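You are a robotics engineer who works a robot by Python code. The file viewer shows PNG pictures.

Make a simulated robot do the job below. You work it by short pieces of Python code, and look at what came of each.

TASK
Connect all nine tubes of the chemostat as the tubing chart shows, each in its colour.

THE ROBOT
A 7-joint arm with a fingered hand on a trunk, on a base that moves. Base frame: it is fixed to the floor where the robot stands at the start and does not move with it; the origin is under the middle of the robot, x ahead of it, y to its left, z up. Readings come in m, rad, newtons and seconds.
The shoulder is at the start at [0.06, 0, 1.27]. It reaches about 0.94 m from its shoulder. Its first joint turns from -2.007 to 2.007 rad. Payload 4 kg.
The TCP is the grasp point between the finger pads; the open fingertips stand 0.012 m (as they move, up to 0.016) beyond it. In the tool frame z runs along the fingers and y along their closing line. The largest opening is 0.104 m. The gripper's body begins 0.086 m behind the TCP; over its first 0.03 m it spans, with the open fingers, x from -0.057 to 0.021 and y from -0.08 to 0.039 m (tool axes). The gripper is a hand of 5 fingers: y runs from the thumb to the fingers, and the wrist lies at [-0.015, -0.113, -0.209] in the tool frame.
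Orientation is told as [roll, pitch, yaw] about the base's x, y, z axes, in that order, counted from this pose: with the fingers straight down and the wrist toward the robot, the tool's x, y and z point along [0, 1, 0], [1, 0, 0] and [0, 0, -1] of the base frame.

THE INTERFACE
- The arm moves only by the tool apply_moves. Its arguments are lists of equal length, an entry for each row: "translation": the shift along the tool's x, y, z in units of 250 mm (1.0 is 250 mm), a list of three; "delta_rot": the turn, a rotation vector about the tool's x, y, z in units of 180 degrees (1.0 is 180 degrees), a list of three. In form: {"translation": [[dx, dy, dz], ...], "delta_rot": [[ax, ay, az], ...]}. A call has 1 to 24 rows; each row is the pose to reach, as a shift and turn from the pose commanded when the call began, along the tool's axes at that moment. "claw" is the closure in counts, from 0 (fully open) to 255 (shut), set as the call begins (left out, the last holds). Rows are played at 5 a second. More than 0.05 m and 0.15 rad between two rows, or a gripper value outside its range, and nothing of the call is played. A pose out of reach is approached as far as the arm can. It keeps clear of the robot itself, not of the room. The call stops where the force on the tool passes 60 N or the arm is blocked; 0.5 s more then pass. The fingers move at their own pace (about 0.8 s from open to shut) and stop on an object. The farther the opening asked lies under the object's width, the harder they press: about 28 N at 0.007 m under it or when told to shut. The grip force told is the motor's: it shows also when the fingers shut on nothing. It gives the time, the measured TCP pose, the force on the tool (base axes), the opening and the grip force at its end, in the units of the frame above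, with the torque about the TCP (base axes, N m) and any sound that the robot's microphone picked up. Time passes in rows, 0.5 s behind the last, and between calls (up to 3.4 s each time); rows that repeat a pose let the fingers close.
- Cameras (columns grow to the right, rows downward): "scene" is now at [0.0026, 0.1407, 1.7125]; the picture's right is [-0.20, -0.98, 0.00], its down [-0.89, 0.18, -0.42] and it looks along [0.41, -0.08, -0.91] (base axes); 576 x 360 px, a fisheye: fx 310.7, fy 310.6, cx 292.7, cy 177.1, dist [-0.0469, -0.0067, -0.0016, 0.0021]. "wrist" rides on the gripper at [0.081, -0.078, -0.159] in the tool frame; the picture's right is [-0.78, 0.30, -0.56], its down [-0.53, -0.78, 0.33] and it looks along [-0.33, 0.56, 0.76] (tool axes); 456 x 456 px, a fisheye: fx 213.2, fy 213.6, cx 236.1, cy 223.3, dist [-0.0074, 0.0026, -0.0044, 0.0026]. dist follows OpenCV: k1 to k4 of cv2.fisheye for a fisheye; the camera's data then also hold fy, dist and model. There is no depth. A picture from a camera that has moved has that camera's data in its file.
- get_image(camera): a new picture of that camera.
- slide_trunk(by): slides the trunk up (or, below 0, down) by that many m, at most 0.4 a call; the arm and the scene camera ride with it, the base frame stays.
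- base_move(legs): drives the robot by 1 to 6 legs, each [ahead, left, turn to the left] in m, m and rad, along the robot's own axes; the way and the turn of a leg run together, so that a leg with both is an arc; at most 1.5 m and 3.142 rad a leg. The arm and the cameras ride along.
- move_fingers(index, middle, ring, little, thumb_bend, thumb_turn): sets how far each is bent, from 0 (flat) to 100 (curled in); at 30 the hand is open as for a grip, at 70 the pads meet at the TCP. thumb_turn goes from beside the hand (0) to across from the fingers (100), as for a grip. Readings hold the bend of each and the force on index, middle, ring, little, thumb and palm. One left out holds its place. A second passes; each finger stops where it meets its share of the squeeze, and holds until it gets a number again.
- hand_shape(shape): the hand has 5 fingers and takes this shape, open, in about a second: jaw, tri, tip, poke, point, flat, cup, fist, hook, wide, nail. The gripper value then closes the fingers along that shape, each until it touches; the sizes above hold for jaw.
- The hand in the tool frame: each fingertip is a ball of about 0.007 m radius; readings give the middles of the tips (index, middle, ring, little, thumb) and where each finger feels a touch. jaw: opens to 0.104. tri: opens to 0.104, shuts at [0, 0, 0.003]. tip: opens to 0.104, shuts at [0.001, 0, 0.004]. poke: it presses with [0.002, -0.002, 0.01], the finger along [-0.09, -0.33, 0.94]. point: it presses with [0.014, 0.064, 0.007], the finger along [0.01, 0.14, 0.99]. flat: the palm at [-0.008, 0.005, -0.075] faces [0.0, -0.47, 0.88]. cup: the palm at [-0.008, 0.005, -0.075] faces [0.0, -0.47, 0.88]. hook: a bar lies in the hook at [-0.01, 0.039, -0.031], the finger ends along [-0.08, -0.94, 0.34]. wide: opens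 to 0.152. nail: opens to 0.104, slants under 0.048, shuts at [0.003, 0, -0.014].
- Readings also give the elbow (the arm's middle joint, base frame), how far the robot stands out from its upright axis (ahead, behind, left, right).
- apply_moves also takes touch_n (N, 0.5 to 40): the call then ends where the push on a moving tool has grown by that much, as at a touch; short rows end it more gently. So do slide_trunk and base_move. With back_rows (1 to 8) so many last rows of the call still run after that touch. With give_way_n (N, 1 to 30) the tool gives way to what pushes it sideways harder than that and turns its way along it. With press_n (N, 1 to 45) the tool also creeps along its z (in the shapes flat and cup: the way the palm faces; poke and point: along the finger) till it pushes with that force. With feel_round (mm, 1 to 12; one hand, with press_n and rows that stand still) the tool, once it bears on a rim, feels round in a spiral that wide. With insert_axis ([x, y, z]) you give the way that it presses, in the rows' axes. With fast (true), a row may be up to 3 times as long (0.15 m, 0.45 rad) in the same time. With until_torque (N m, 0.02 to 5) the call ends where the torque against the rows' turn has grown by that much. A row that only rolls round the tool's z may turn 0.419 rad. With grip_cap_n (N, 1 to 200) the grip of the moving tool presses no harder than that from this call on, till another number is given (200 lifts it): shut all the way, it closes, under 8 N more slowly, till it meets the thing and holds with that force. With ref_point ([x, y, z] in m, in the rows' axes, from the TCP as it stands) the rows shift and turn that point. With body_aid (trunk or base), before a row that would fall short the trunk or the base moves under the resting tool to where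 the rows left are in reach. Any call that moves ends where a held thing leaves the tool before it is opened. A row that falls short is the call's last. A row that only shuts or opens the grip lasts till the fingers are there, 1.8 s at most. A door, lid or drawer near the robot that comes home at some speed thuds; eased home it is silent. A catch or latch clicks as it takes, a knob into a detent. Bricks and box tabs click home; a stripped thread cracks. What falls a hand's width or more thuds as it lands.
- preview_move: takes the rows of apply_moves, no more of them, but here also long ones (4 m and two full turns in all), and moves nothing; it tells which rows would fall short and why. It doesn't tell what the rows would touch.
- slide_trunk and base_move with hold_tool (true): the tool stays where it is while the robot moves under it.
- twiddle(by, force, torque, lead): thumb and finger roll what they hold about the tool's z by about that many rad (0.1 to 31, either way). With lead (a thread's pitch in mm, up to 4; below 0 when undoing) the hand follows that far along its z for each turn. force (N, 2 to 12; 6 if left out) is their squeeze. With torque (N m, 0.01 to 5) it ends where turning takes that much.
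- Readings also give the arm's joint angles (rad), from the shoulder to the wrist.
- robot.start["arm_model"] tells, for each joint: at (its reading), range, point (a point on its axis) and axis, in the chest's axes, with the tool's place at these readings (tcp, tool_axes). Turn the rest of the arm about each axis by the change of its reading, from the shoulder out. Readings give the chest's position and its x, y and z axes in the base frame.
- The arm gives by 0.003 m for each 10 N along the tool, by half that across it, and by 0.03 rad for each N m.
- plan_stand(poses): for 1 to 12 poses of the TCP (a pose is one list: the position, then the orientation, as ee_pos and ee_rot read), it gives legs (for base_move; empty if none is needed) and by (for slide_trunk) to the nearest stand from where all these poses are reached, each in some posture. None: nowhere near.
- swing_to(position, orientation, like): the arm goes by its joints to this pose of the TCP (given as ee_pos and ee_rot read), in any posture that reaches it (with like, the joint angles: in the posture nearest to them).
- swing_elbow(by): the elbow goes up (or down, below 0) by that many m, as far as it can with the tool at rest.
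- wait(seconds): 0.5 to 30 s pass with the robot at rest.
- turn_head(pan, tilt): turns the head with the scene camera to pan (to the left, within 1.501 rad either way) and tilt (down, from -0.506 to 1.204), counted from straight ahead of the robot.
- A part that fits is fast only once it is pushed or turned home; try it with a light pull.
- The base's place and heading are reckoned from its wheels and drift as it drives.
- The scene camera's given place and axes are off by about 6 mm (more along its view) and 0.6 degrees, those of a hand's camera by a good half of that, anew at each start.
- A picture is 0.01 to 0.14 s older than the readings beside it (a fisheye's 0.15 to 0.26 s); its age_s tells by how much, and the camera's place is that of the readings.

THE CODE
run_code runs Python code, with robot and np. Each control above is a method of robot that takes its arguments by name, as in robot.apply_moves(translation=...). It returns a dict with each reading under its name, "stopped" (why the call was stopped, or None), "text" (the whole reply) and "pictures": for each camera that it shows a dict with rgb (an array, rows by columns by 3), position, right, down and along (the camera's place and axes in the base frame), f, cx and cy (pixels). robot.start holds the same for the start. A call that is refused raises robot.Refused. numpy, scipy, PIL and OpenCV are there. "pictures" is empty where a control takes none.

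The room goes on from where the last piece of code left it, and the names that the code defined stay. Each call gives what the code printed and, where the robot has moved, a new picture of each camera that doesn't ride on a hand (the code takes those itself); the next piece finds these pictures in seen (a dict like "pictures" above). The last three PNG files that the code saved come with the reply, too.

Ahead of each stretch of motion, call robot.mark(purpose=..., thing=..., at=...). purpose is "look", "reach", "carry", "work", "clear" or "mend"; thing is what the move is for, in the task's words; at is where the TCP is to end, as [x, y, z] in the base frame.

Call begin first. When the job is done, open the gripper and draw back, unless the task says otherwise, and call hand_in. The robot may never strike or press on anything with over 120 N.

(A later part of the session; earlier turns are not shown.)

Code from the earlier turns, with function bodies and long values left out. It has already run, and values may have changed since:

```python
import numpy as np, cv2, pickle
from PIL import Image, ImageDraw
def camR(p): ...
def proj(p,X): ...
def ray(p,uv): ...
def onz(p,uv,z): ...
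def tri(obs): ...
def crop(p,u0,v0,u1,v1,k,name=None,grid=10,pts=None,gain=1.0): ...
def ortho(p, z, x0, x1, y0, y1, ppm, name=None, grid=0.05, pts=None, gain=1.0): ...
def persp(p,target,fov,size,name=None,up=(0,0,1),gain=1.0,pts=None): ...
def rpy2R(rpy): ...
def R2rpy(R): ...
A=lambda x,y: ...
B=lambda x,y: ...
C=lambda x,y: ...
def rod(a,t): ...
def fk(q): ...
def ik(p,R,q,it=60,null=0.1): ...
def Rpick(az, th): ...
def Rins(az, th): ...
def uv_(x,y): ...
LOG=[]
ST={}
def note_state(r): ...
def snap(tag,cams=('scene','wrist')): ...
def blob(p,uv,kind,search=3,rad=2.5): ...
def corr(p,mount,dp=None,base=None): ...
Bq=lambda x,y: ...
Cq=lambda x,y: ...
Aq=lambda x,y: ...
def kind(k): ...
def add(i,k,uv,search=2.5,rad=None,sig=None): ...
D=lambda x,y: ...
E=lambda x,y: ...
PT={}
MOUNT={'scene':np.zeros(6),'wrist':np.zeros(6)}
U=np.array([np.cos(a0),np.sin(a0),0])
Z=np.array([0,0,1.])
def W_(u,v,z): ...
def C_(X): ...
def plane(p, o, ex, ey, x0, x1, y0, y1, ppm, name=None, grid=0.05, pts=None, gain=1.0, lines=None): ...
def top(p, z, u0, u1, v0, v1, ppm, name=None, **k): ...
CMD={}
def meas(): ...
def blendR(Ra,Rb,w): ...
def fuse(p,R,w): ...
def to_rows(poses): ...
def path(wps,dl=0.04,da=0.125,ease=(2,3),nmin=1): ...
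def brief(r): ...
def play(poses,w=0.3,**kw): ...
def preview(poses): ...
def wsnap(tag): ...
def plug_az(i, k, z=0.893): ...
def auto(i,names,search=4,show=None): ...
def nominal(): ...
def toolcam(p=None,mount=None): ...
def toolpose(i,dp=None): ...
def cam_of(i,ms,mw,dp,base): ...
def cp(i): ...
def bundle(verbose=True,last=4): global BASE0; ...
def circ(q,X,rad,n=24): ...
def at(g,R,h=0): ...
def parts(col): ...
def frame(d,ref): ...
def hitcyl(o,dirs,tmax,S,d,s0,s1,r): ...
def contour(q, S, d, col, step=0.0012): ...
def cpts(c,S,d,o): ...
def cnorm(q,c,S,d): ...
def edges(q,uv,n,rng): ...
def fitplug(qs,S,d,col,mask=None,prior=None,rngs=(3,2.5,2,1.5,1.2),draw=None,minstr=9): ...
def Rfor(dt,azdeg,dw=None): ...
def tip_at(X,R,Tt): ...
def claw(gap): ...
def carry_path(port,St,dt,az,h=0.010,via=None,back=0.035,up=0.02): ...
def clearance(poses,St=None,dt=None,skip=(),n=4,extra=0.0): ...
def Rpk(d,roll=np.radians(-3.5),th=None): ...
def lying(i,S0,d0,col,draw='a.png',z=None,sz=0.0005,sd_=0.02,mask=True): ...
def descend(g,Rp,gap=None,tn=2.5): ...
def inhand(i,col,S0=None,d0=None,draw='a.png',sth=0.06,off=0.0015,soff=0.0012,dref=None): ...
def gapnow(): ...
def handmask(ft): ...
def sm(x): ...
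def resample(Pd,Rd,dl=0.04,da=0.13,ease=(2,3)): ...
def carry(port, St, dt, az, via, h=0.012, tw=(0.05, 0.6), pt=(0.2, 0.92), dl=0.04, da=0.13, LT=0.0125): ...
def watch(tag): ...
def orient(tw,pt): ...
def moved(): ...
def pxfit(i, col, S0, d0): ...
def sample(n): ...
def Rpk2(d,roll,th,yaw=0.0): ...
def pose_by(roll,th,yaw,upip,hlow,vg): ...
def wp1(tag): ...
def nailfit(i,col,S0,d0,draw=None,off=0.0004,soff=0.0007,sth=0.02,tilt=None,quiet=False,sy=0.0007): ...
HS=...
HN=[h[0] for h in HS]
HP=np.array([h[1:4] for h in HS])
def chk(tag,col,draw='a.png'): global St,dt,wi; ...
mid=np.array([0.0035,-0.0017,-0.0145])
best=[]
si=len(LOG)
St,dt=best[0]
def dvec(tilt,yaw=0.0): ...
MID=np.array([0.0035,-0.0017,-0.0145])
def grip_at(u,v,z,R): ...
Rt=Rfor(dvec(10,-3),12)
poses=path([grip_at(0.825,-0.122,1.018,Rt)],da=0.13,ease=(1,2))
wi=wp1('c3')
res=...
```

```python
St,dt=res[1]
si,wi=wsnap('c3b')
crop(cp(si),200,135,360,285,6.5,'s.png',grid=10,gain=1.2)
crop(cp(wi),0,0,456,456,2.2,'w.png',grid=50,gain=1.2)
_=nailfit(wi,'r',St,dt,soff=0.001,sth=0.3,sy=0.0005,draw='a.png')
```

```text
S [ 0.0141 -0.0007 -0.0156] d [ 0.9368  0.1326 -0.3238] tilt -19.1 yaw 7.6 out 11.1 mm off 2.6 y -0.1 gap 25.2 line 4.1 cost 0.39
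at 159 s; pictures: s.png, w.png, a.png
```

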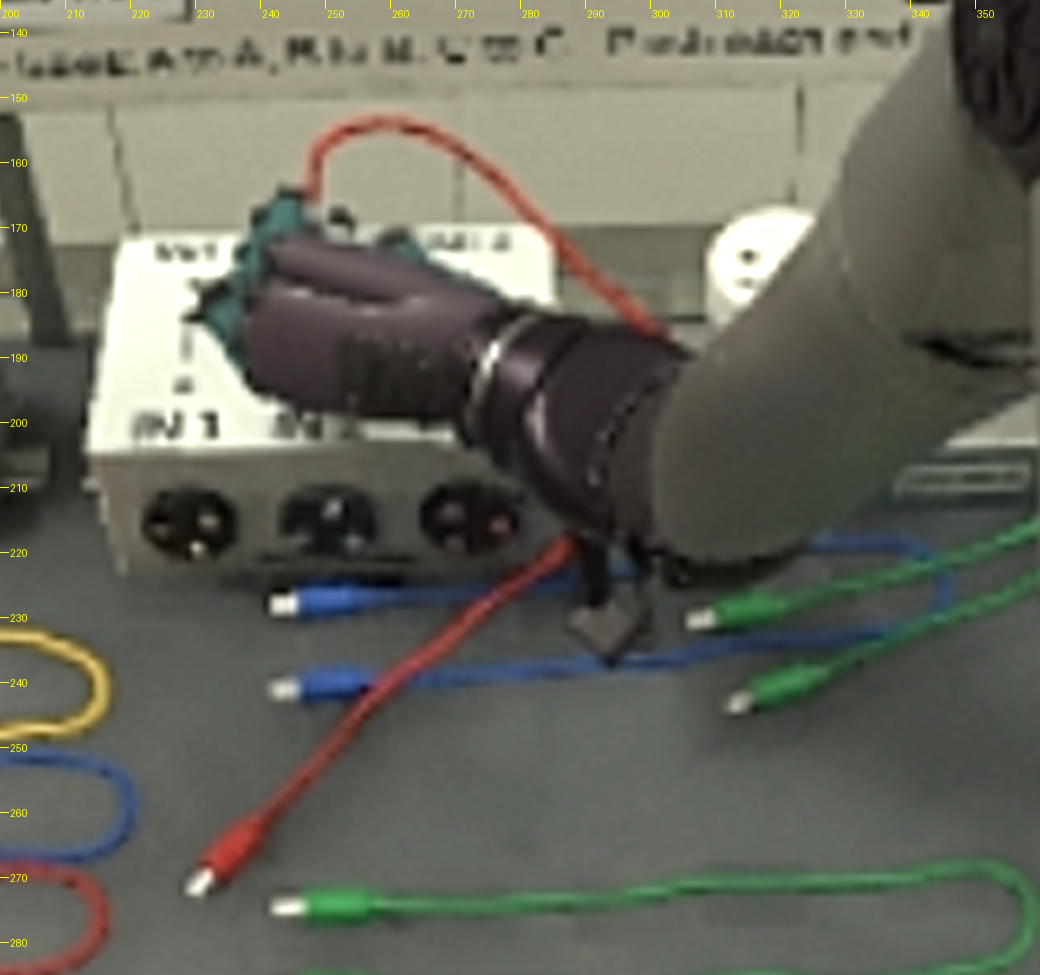

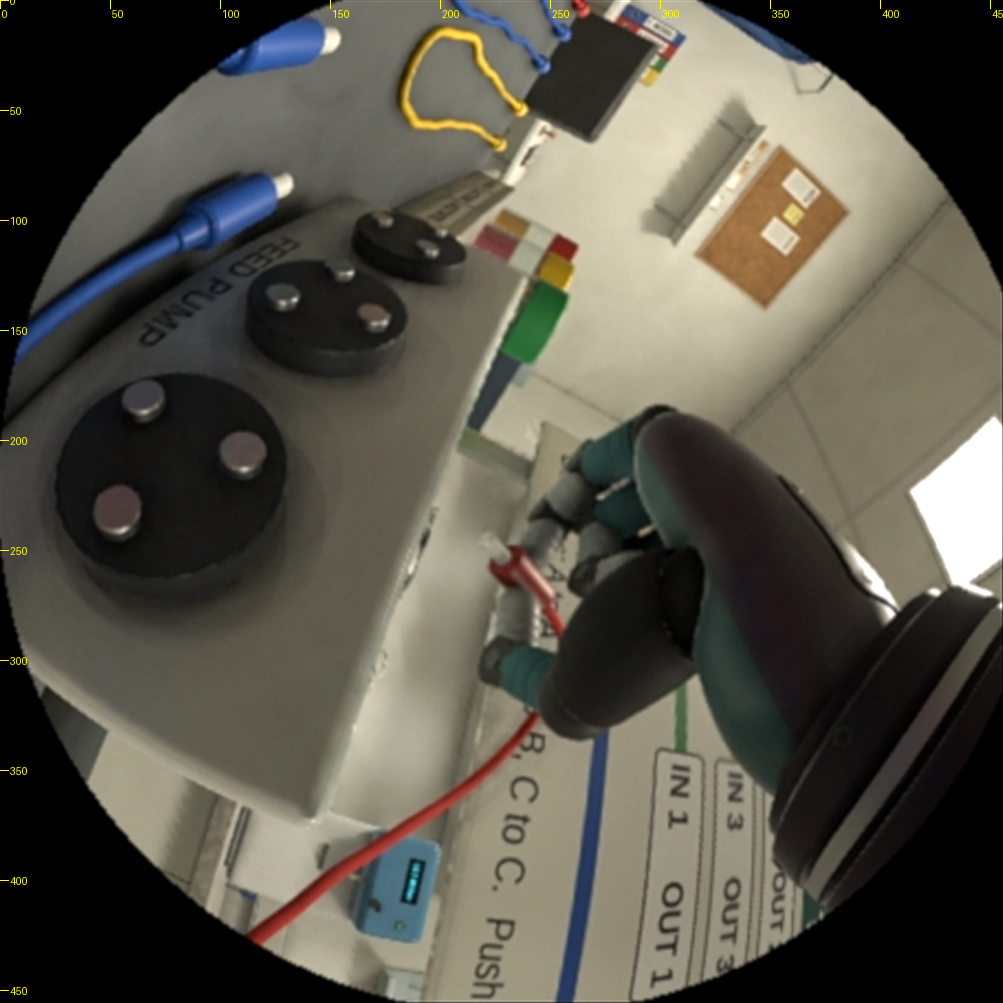

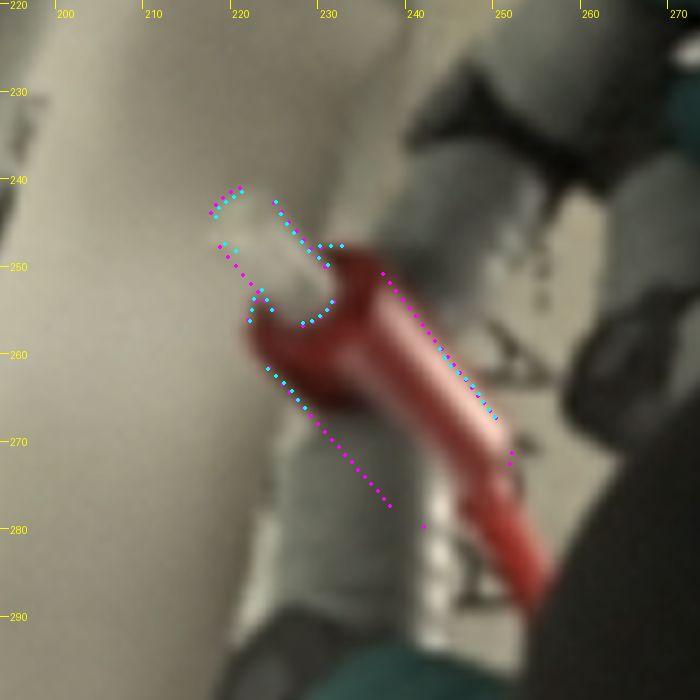

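```python
wprev=wi
wi=wp1('c3c')
_=nailfit(wi,'r',St,dt,soff=0.001,sth=0.3,sy=0.0005)
def drawtips(i,name=None,box=(205,225,275,305),k=10,gain=1.5):
    tc=toolcam(LOG[i]); I=crop(LOG[i],*box,k,None,grid=10,gain=gain); D_=ImageDraw.Draw(I)
    for j in (0,4):
        c=np.array(LOG[i]['st']['fingertips'][j]); a,b=frame((c-tc['position'])/np.linalg.norm(c-tc['position']),np.array([1.,0,0]))
        for t in np.linspace(0,6.28,40):
            x,y=(proj(tc,c+0.007*(np.cos(t)*a+np.sin(t)*b))[0]-box[:2])*k; D_.ellipse([x-1.5,y-1.5,x+1.5,y+1.5],fill=(255,0,255))
    if name: I.save(name)
    return I
i0=[i for i,l in enumerate(LOG) if l['tag']=='nail down2' and l['cam']=='wrist'][0]
i1=[i for i,l in enumerate(LOG) if l['tag']=='lifted' and l['cam']=='wrist'][-1]
I=Image.new('RGB',(1400,800)); I.paste(drawtips(i0),(0,0)); I.paste(drawtips(i1),(700,0)); I.save('a.png')
I=Image.new('RGB',(1400,800)); I.paste(drawtips(wprev),(0,0)); I.paste(drawtips(wi),(700,0)); I.save('b.png')
print(MOUNT)
```

```text
S [ 0.0141 -0.0007 -0.0157] d [ 0.9362  0.1333 -0.3253] tilt -19.2 yaw 7.7 out 11.1 mm off 2.5 y -0.1 gap 25.2 line 4.1 cost 0.44
{'scene': array([0.0008, 0.0014, 0.0007, 0.0026, 0.0152, 0.0077]), 'wrist': array([ 0.001 , -0.0005,  0.0105,  0.0012,  0.0008, -0.0002])}
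at 159 s; pictures: a.png, b.png
```

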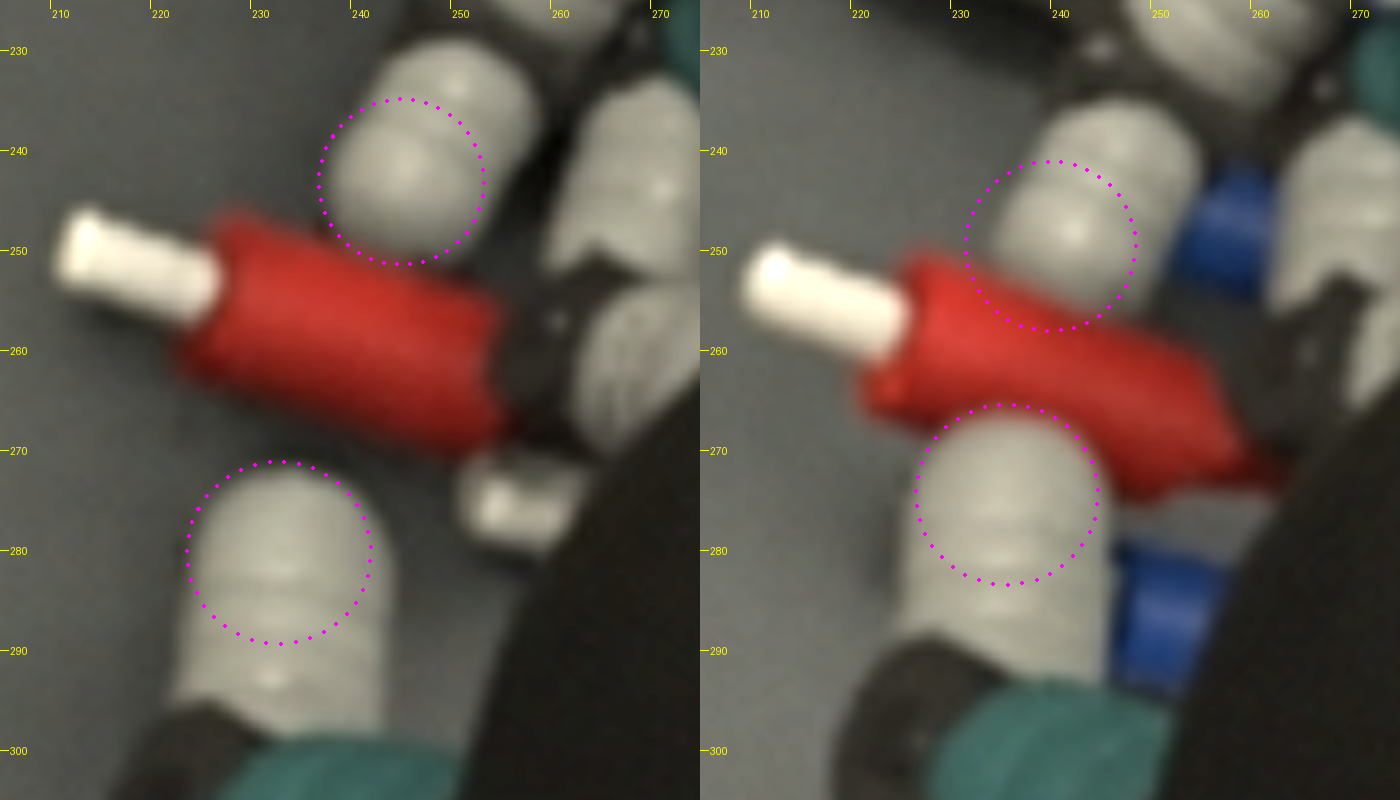

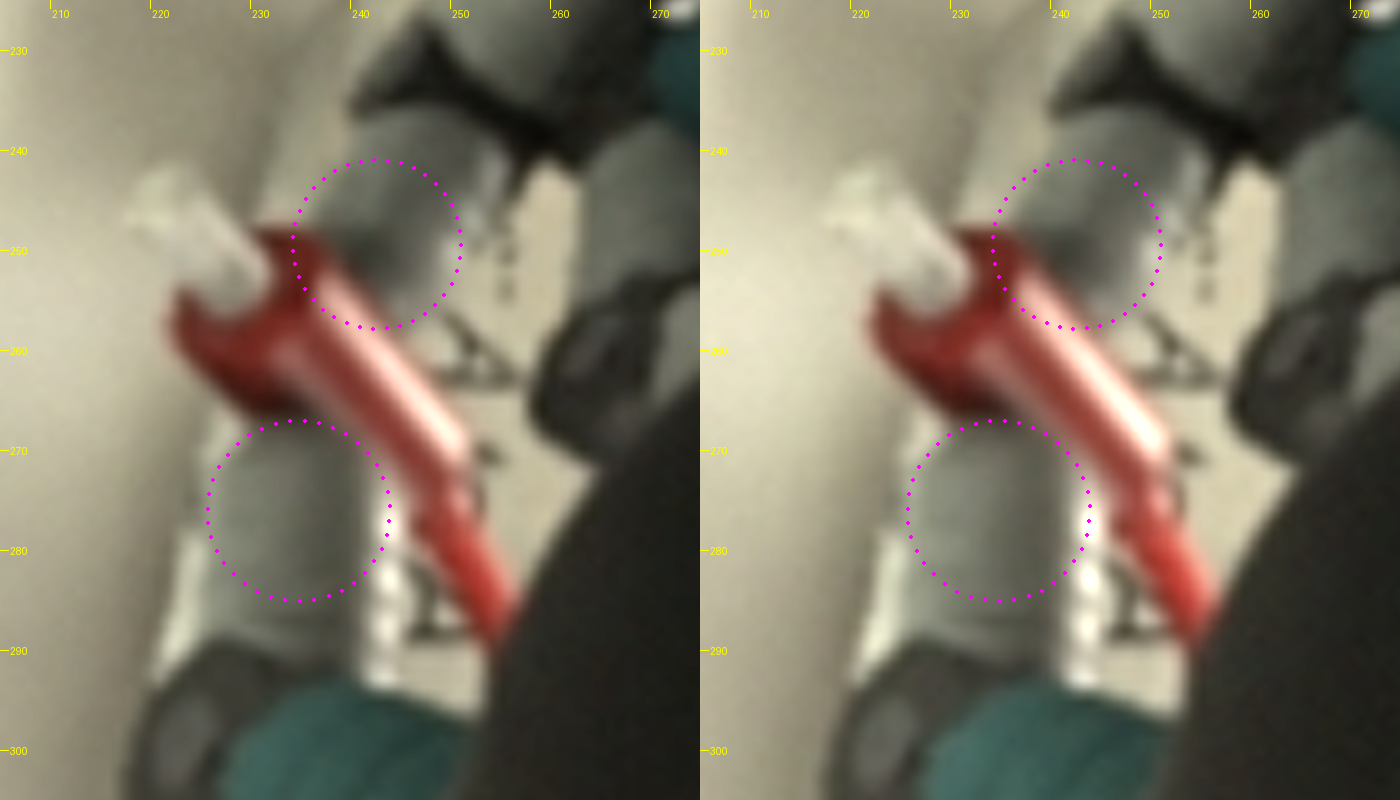

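```python
St,dt=_
LT=0.0125
def tilt_yaw(d): return np.degrees(np.arctan2(d[2],d[0])),np.degrees(np.arcsin(d[1]))
def lowpt(St,dt,R,r=0.003):
    dw=R@dt; n=-Z-(-Z@dw)*dw; nn=np.linalg.norm(n)
    return St+LT*dt+(R.T@n)*(r/max(nn,0.15))
R1=Rfor(dvec(4,7.7),4)
Lp=lowpt(St,dt,R1); print('plug dir',C_(R1@dt),Lp)
goal=tip_at(PT['OUT2']+0.005*Z,R1,Lp)
midp=tip_at(PT['OUT2']+0.014*Z-0.008*U,blendR(CMD['R'],R1,0.8),Lp)
poses=path([midp,goal],dl=0.015,ease=(1,2))
clearance(poses,St,dt,n=5,skip=()); 
X=C_(goal[0]+HP@R1.T); print([(n,np.round(x,3).tolist()) for n,x in zip(HN,X) if n in('cam','camarm','palm','tbase','imcp','fl1','mtip')])
r=play(poses)
si,wi=wsnap('over OUT2')
St,dt=nailfit(wi,'r',St,dt,soff=0.001,sth=0.3,sy=0.0005,draw='a.png')
p,R=toolpose(wi)[:2]; print('low point - port',np.round(C_(p+R@lowpt(St,dt,R)-PT['OUT2'])*1000,1),'dir',C_(R@dt))
crop(cp(si),200,135,360,285,6.5,'s.png',grid=10,gain=1.2)
crop(cp(wi),0,0,456,456,2.2,'w.png',grid=50,gain=1.2)
```

```text
plug dir [-0.3894 -0.0209 -0.9208] [ 0.0268  0.0011 -0.0169]
clearance: ['pump/plugtip row4 6mm', 'chart/mtip row2 24mm', 'table/cam row4 31mm', 'vrack/cam row4 69mm', 'vA/fl2 row4 89mm']
[('imcp', [0.805, -0.095, 0.992]), ('tbase', [0.79, -0.151, 1.009]), ('mtip', [0.881, -0.107, 1.006]), ('fl1', [0.739, -0.191, 1.033]), ('cam', [0.712, -0.225, 0.938]), ('camarm', [0.711, -0.223, 0.978]), ('palm', [0.796, -0.105, 0.996]), ('palm', [0.779, -0.139, 1.002]), ('palm', [0.761, -0.172, 1.008]), ('palm', [0.798, -0.102, 1.022]), ('palm', [0.78, -0.135, 1.028]), ('palm', [0.763, -0.169, 1.033]), ('palm', [0.799, -0.099, 1.042]), ('palm', [0.782, -0.132, 1.047]), ('palm', [0.764, -0.166, 1.053])]
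t 159.9 uvz [ 0.8771 -0.1198  0.9993] F(uvz) [1.1 0.2 0. ] w 0.0084 g 5.1 ff [5.5, 0.0, 0.0, 0.0, 5.6, 0.0] q [-0.15  0.88  0.12  1.78 -0.57 -0.97 -1.46] stop None ['touch: [[0.0028, 0.0049, -0.0139], -, -, -, [0.002, -0.0082, -0.0136]]']
   err mm [-0.6 -1.2 -0. ] mrad [-2.3  1.   4.8]
S [ 0.0134  0.0001 -0.0174] d [ 0.9375  0.1248 -0.3249] tilt -19.1 yaw 7.2 out 11.0 mm off 0.4 y 0.0 gap 23.9 line 3.4 cost 0.00
low point - port [-2.9 -0.8  5.2] dir [-0.3899 -0.0321 -0.9203]
at 160 s; pictures: scene, a.png, s.png, w.png
```

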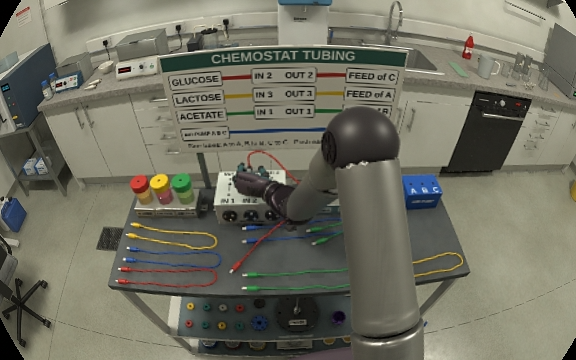

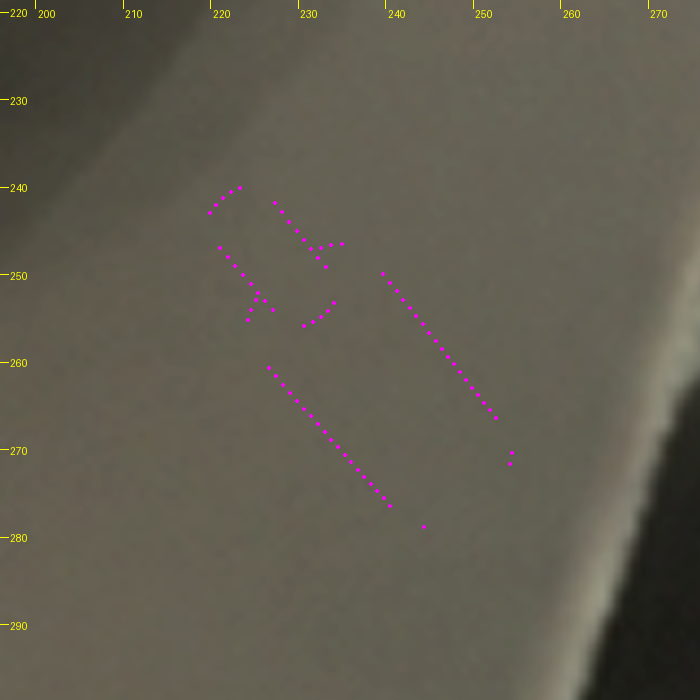

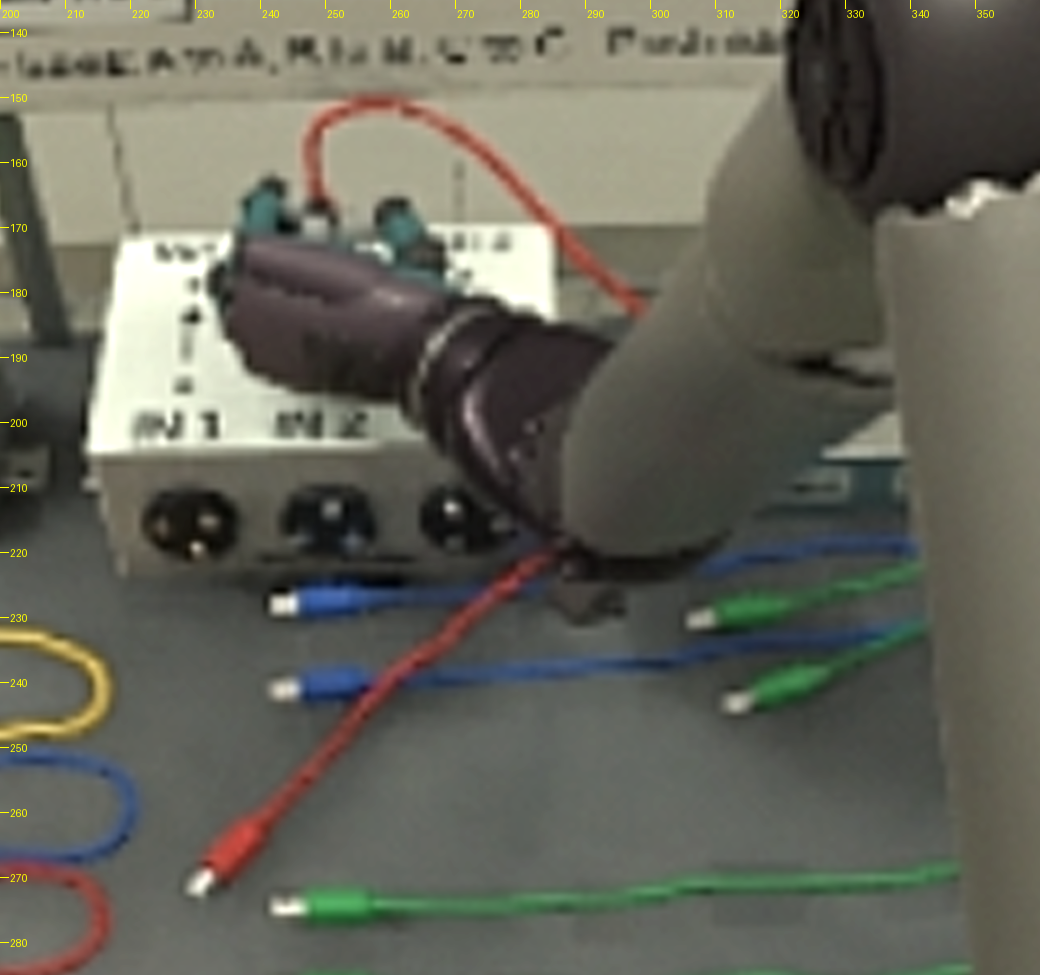

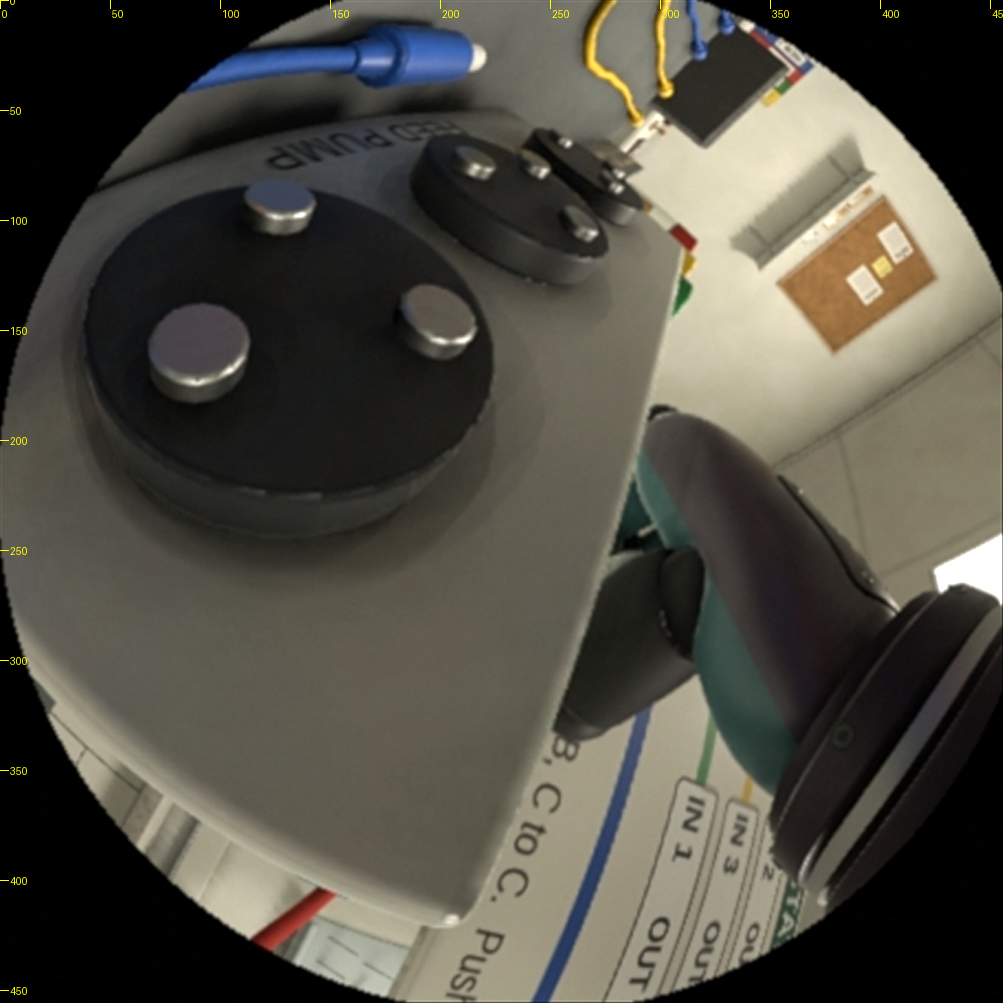

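```python
St,dt=np.array([0.0141,-0.0007,-0.0157]),np.array([0.9362,0.1333,-0.3253])
HS=[h for h in HS if h[0] not in('mtip',)]; print([h[0] for h in HS])
HN=[h[0] for h in HS]; HP=np.array([h[1:4] for h in HS]); HR=np.array([h[4] for h in HS])
p,R=toolpose(wi)[:2]; Lp=lowpt(St,dt,R); e=C_(p+R@Lp-PT['OUT2']); print('low-port',e*1000)
pm,Rm=meas(); print('meas',C_(pm+Rm@Lp-PT['OUT2'])*1000,'cmd',C_(CMD['p']+CMD['R']@Lp-PT['OUT2'])*1000)
fuse(p,R,0.4)
Rk=CMD['R'].copy()
poses=[tip_at(PT['OUT2']+0.0005*U+h*Z,Rk,Lp) for h in (0.0035,0.002,0.001,0.0,-0.001,-0.002,-0.003,-0.004)]
robot.mark(purpose='work',thing='end of the red tube into OUT 2',at=poses[-1][0].tolist())
r=play(poses,touch_n=2)
p,R=meas(); print('low-port',C_(p+R@Lp-PT['OUT2'])*1000,r['fingertips'][0],r['fingertips'][4],r['touch'],r['torque'])
```

```text
['itip', 'idip', 'ipip', 'iprox', 'imcp', 'ttip', 'tip_', 'tprox', 'tmcp', 'tmeta', 'imid', 'tbase', 'mdip', 'mpip', 'rpip', 'rdip', 'lpip', 'ldip', 'mmcp', 'rmcp', 'lmcp', 'fl1', 'fl2', 'wrist', 'cam', 'camarm', 'palm', 'palm', 'palm', 'palm', 'palm', 'palm', 'palm', 'palm', 'palm']
low-port [-1.2398 -1.511   4.5064]
meas [-0.6914 -1.3726  5.0049] cmd [-0.2354 -0.4242  5.0064]
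t 161.8 uvz [ 0.8798 -0.1186  0.9944] F(uvz) [0.4 0.5 1.6] w 0.0084 g 5.1 ff [5.4, 0.0, 0.1, 0.0, 5.6, 0.1] q [-0.15  0.9   0.12  1.77 -0.57 -0.97 -1.47] stop stopped in row 7: the force on the tool changed by as much as was asked; the commanded pose now lies on the row's line, as far along as the tool got ['touch: [[0.0027, 0.0045, -0.0137], -, -, -, [0.0014, -0.0083, -0.0144]]', "stopped in row 7: the force on the tool changed by as much as was asked; the commanded pose now lies on the row's line, as far along as the tool got"]
low-port [ 2.0275 -0.1588  0.1049] [0.0028, 0.0107, -0.0135] [0.002, -0.0131, -0.0151] [[0.0027, 0.0045, -0.0137], None, None, None, [0.0014, -0.0083, -0.0144]] [-0.03, 0.05, 0.01]
at 162 s; pictures: scene
```

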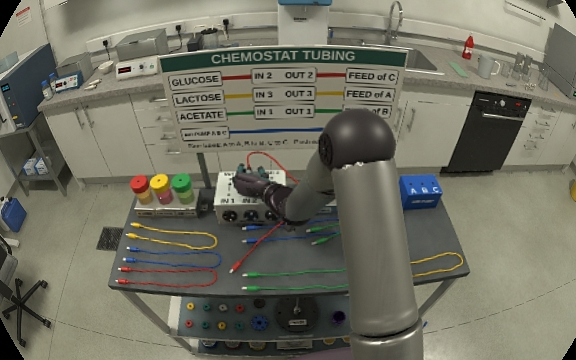

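```python
p,R=meas(); Pt=St-0.011*dt     # pinch point on the plug axis (tool)
dw=R@dt; low=p+R@Lp; P0=p+R@Pt; print('P0',C_(P0-PT['OUT2'])*1000,'dw',C_(dw))
P1=PT['OUT2']-0.0005*U+(0.0235)*Z
R2=Rfor(dvec(30,7.0),2)
poses=[]
for s in np.linspace(0,1,10)[1:]:
    w=sm(s*0.9+0.05)/sm(0.95); w=min(w,1)
    Rk=blendR(R,R2,w); wp_=min(1,w*1.25); Pk=P0+(P1-P0)*wp_; Pk[2]=P0[2]+ (0.0235+0.0004-(P0-PT['OUT2'])[2])*np.sin(wp_*np.pi/2)
    poses.append((Pk-Rk@Pt,Rk))
poses+=[poses[-1]]*2
clearance(poses,n=4); preview(poses)
r=play(poses,press_n=3,insert_axis=((-Z)@CMD['R']).tolist())
p,R=meas(); print('P-port',C_(p+R@Pt-PT['OUT2'])*1000,r['fingertips'][0],r['fingertips'][4],r['touch'])
si,wi=wsnap('OUT2 up')
crop(cp(wi),170,205,290,315,8,'w.png',grid=10,gain=1.0,pts=proj(cp(wi),[PT['OUT2']]))
```

```text
P0 [ 8.4605  0.2309 22.9024] dw [-0.391  -0.0236 -0.9201]
clearance: ['pump/palm row0 7mm', 'chart/rpip row8 30mm', 'table/cam row0 32mm', 'vrack/cam row0 69mm']
11 rows; every row is in reach
fingertips at the last pose, as now bent (base frame): [[0.835, 0.214, 0.993], [0.812, 0.191, 1.026], [0.813, 0.192, 1.044], [0.814, 0.193, 1.057], [0.845, 0.193, 0.997]]
t 164.3 uvz [ 0.8686 -0.119   0.9856] F(uvz) [0.9 0.6 1.8] w 0.0083 g 4.9 ff [4.6, 0.0, 0.0, 0.0, 4.8, 0.0] q [-0.04  0.77  0.28  1.7  -0.94 -0.44 -0.89] stop None ['mean force: [0.28, 0.2, 1.13]', 'touch: [[0.0025, 0.0062, -0.014], -, -, -, [0.0019, -0.0074, -0.015]]']
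P-port [-2.8077  0.2503 19.6387] [0.0028, 0.0107, -0.0135] [0.003, -0.0128, -0.016] [[0.0025, 0.0062, -0.014], None, None, None, [0.0019, -0.0074, -0.015]]
at 164 s; pictures: scene, w.png
```

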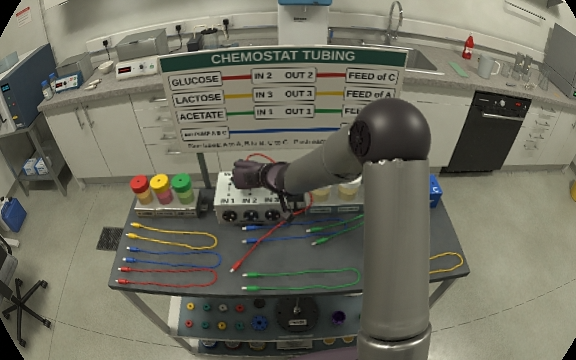

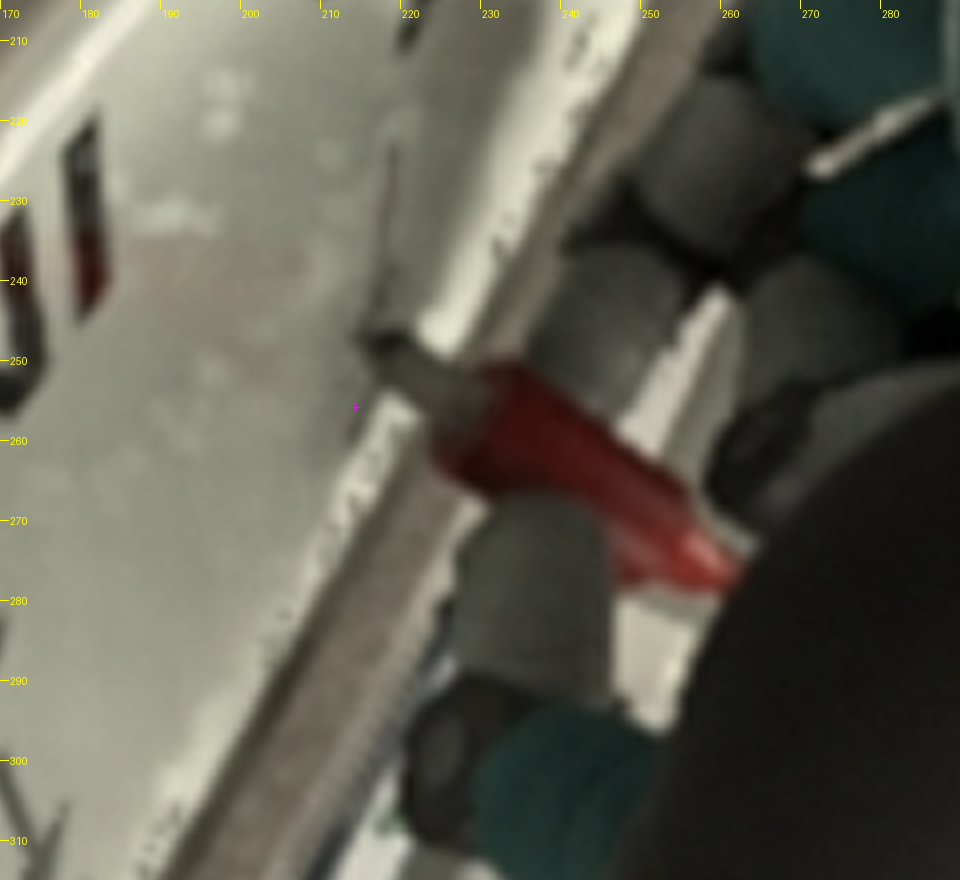

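```python
si,wi=wsnap('OUT2 up b')
res=[nailfit(wi,'r',MID+0.011*dvec(tl,yw),dvec(tl,yw),soff=0.001,sth=0.3,sy=0.0005,draw='a.png' if tl==-3 and yw==4 else None) for tl,yw in ((-10,0),(-3,4),(5,0),(-3,8))]
St,dt=res[1]
p,R=toolpose(wi)[:2]; print('low-port',C_(p+R@lowpt(St,dt,R)-PT['OUT2'])*1000,'dw',C_(R@dt))
crop(cp(wi),0,0,456,456,2.2,'w.png',grid=50,gain=1.1,pts=proj(cp(wi),[PT[k] for k in('OUT1','OUT2','OUT3','IN1','IN2','IN3')]))
crop(cp(si),200,135,360,285,6.5,'s.png',grid=10,gain=1.2)
```

```text
S [ 0.0144 -0.001  -0.0126] d [0.9981 0.0623 0.0028] tilt 0.2 yaw 3.6 out 11.5 mm off 2.2 y -0.4 gap 23.6 line 6.1 cost 0.60
S [ 0.0144 -0.001  -0.0126] d [0.9977 0.067  0.0047] tilt 0.3 yaw 3.8 out 11.4 mm off 2.2 y -0.5 gap 23.6 line 6.1 cost 0.54
S [ 0.0144 -0.001  -0.0126] d [0.9976 0.0689 0.0084] tilt 0.5 yaw 3.9 out 11.5 mm off 2.2 y -0.5 gap 23.6 line 6.1 cost 0.55
S [ 0.0144 -0.0011 -0.0128] d [ 0.9981  0.0602 -0.0084] tilt -0.5 yaw 3.5 out 11.4 mm off 2.2 y -0.5 gap 23.6 line 6.1 cost 0.55
low-port [-12.6698  -0.4189  -2.5499] dw [-0.4834 -0.0881 -0.871 ]
at 164 s; pictures: a.png, w.png, s.png
```

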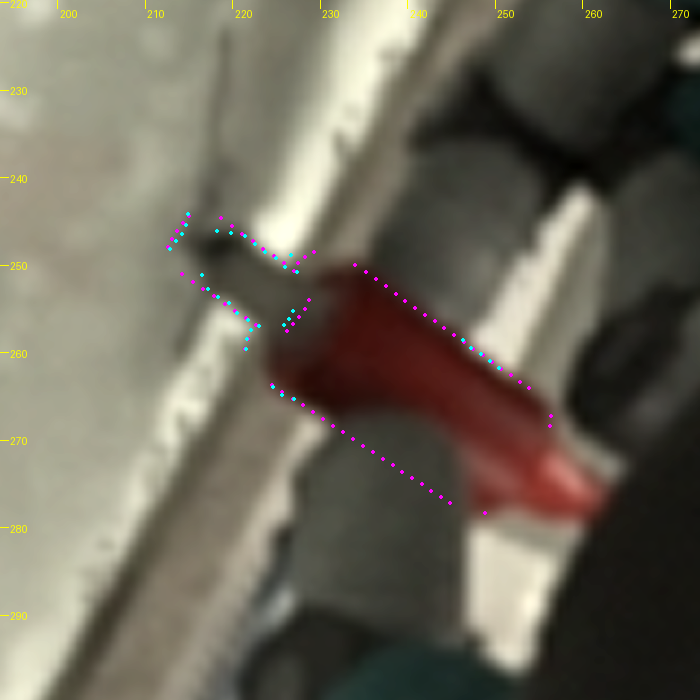

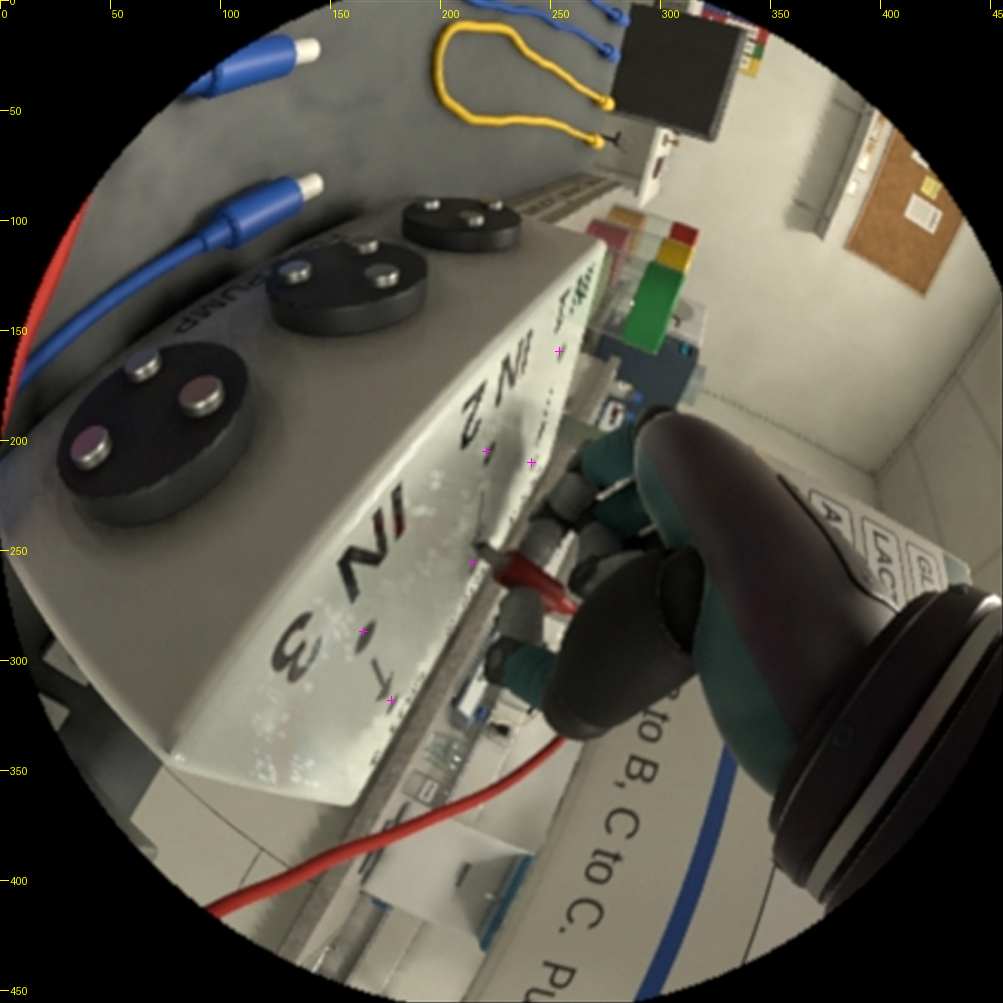

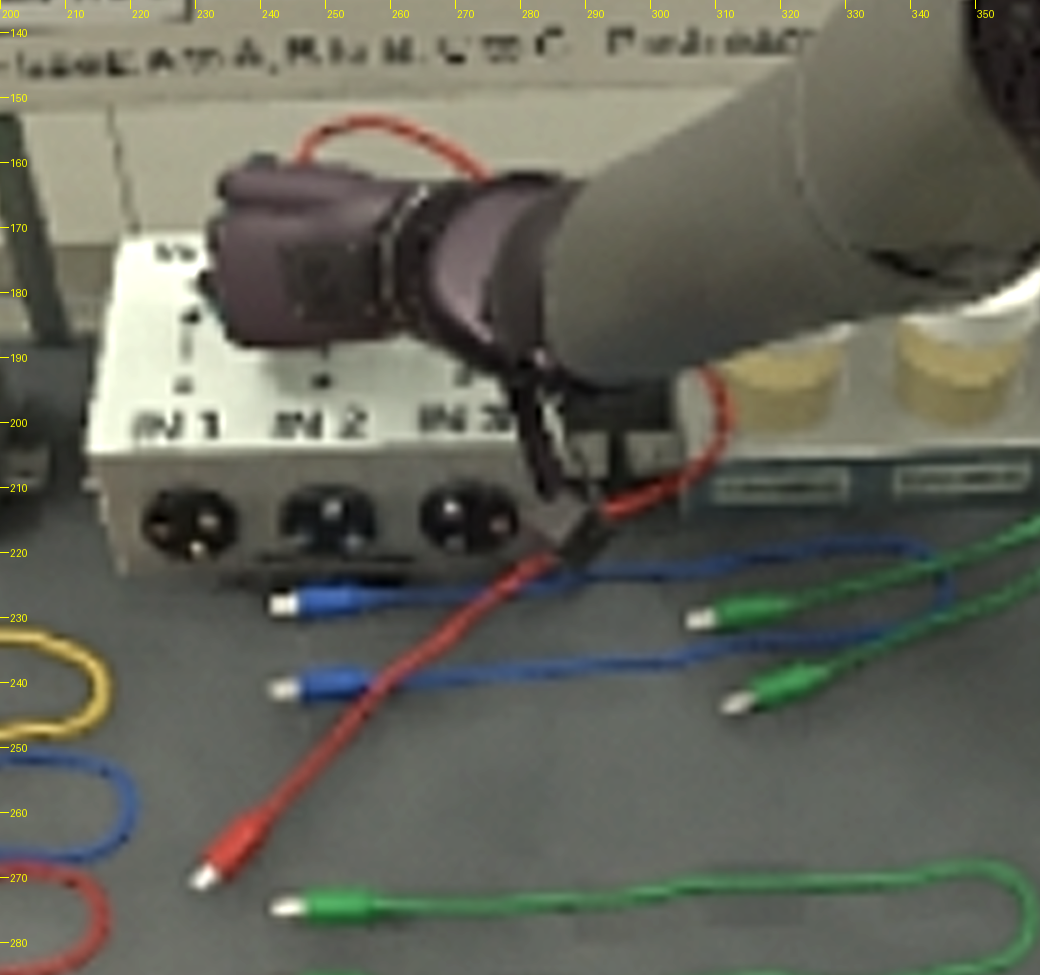

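```python
def avgpic(cam='wrist',n=6,tag='avg'):
    ims=[]
    for k in range(n):
        r=robot.get_image(camera=cam); p=dict(r['pictures'][cam]); ims.append(p['rgb'].astype(np.float32))
    p['rgbf']=np.mean(ims,0); p['rgb']=np.clip(p['rgbf']+0.5,0,255).astype(np.uint8); p['cam']=cam; p['tag']=tag; p['st']=dict(ST); LOG.append(p); return len(LOG)-1
wi=avgpic()
def stretch(i,box,k,name,lo=None,hi=None,pts=None,grid=10):
    p=dict(LOG[i]); im=p.get('rgbf',p['rgb'].astype(np.float32)); sub=im[int(box[1]):int(box[3]),int(box[0]):int(box[2])]
    lo=np.percentile(sub,1) if lo is None else lo; hi=np.percentile(sub,97) if hi is None else hi
    p['rgb']=np.clip((im-lo)/(hi-lo)*255,0,255).astype(np.uint8); return crop(p,*box,k,name,grid=grid,pts=pts)
stretch(wi,(200,232,240,272),24,'w.png',lo=30,hi=170,grid=5)
stretch(wi,(150,275,200,330),18,'a.png',lo=60,hi=220,grid=5)
stretch(wi,(205,150,270,240),11,'b.png',lo=40,hi=255,grid=5)
```

```text
at 164 s; pictures: w.png, a.png, b.png
```

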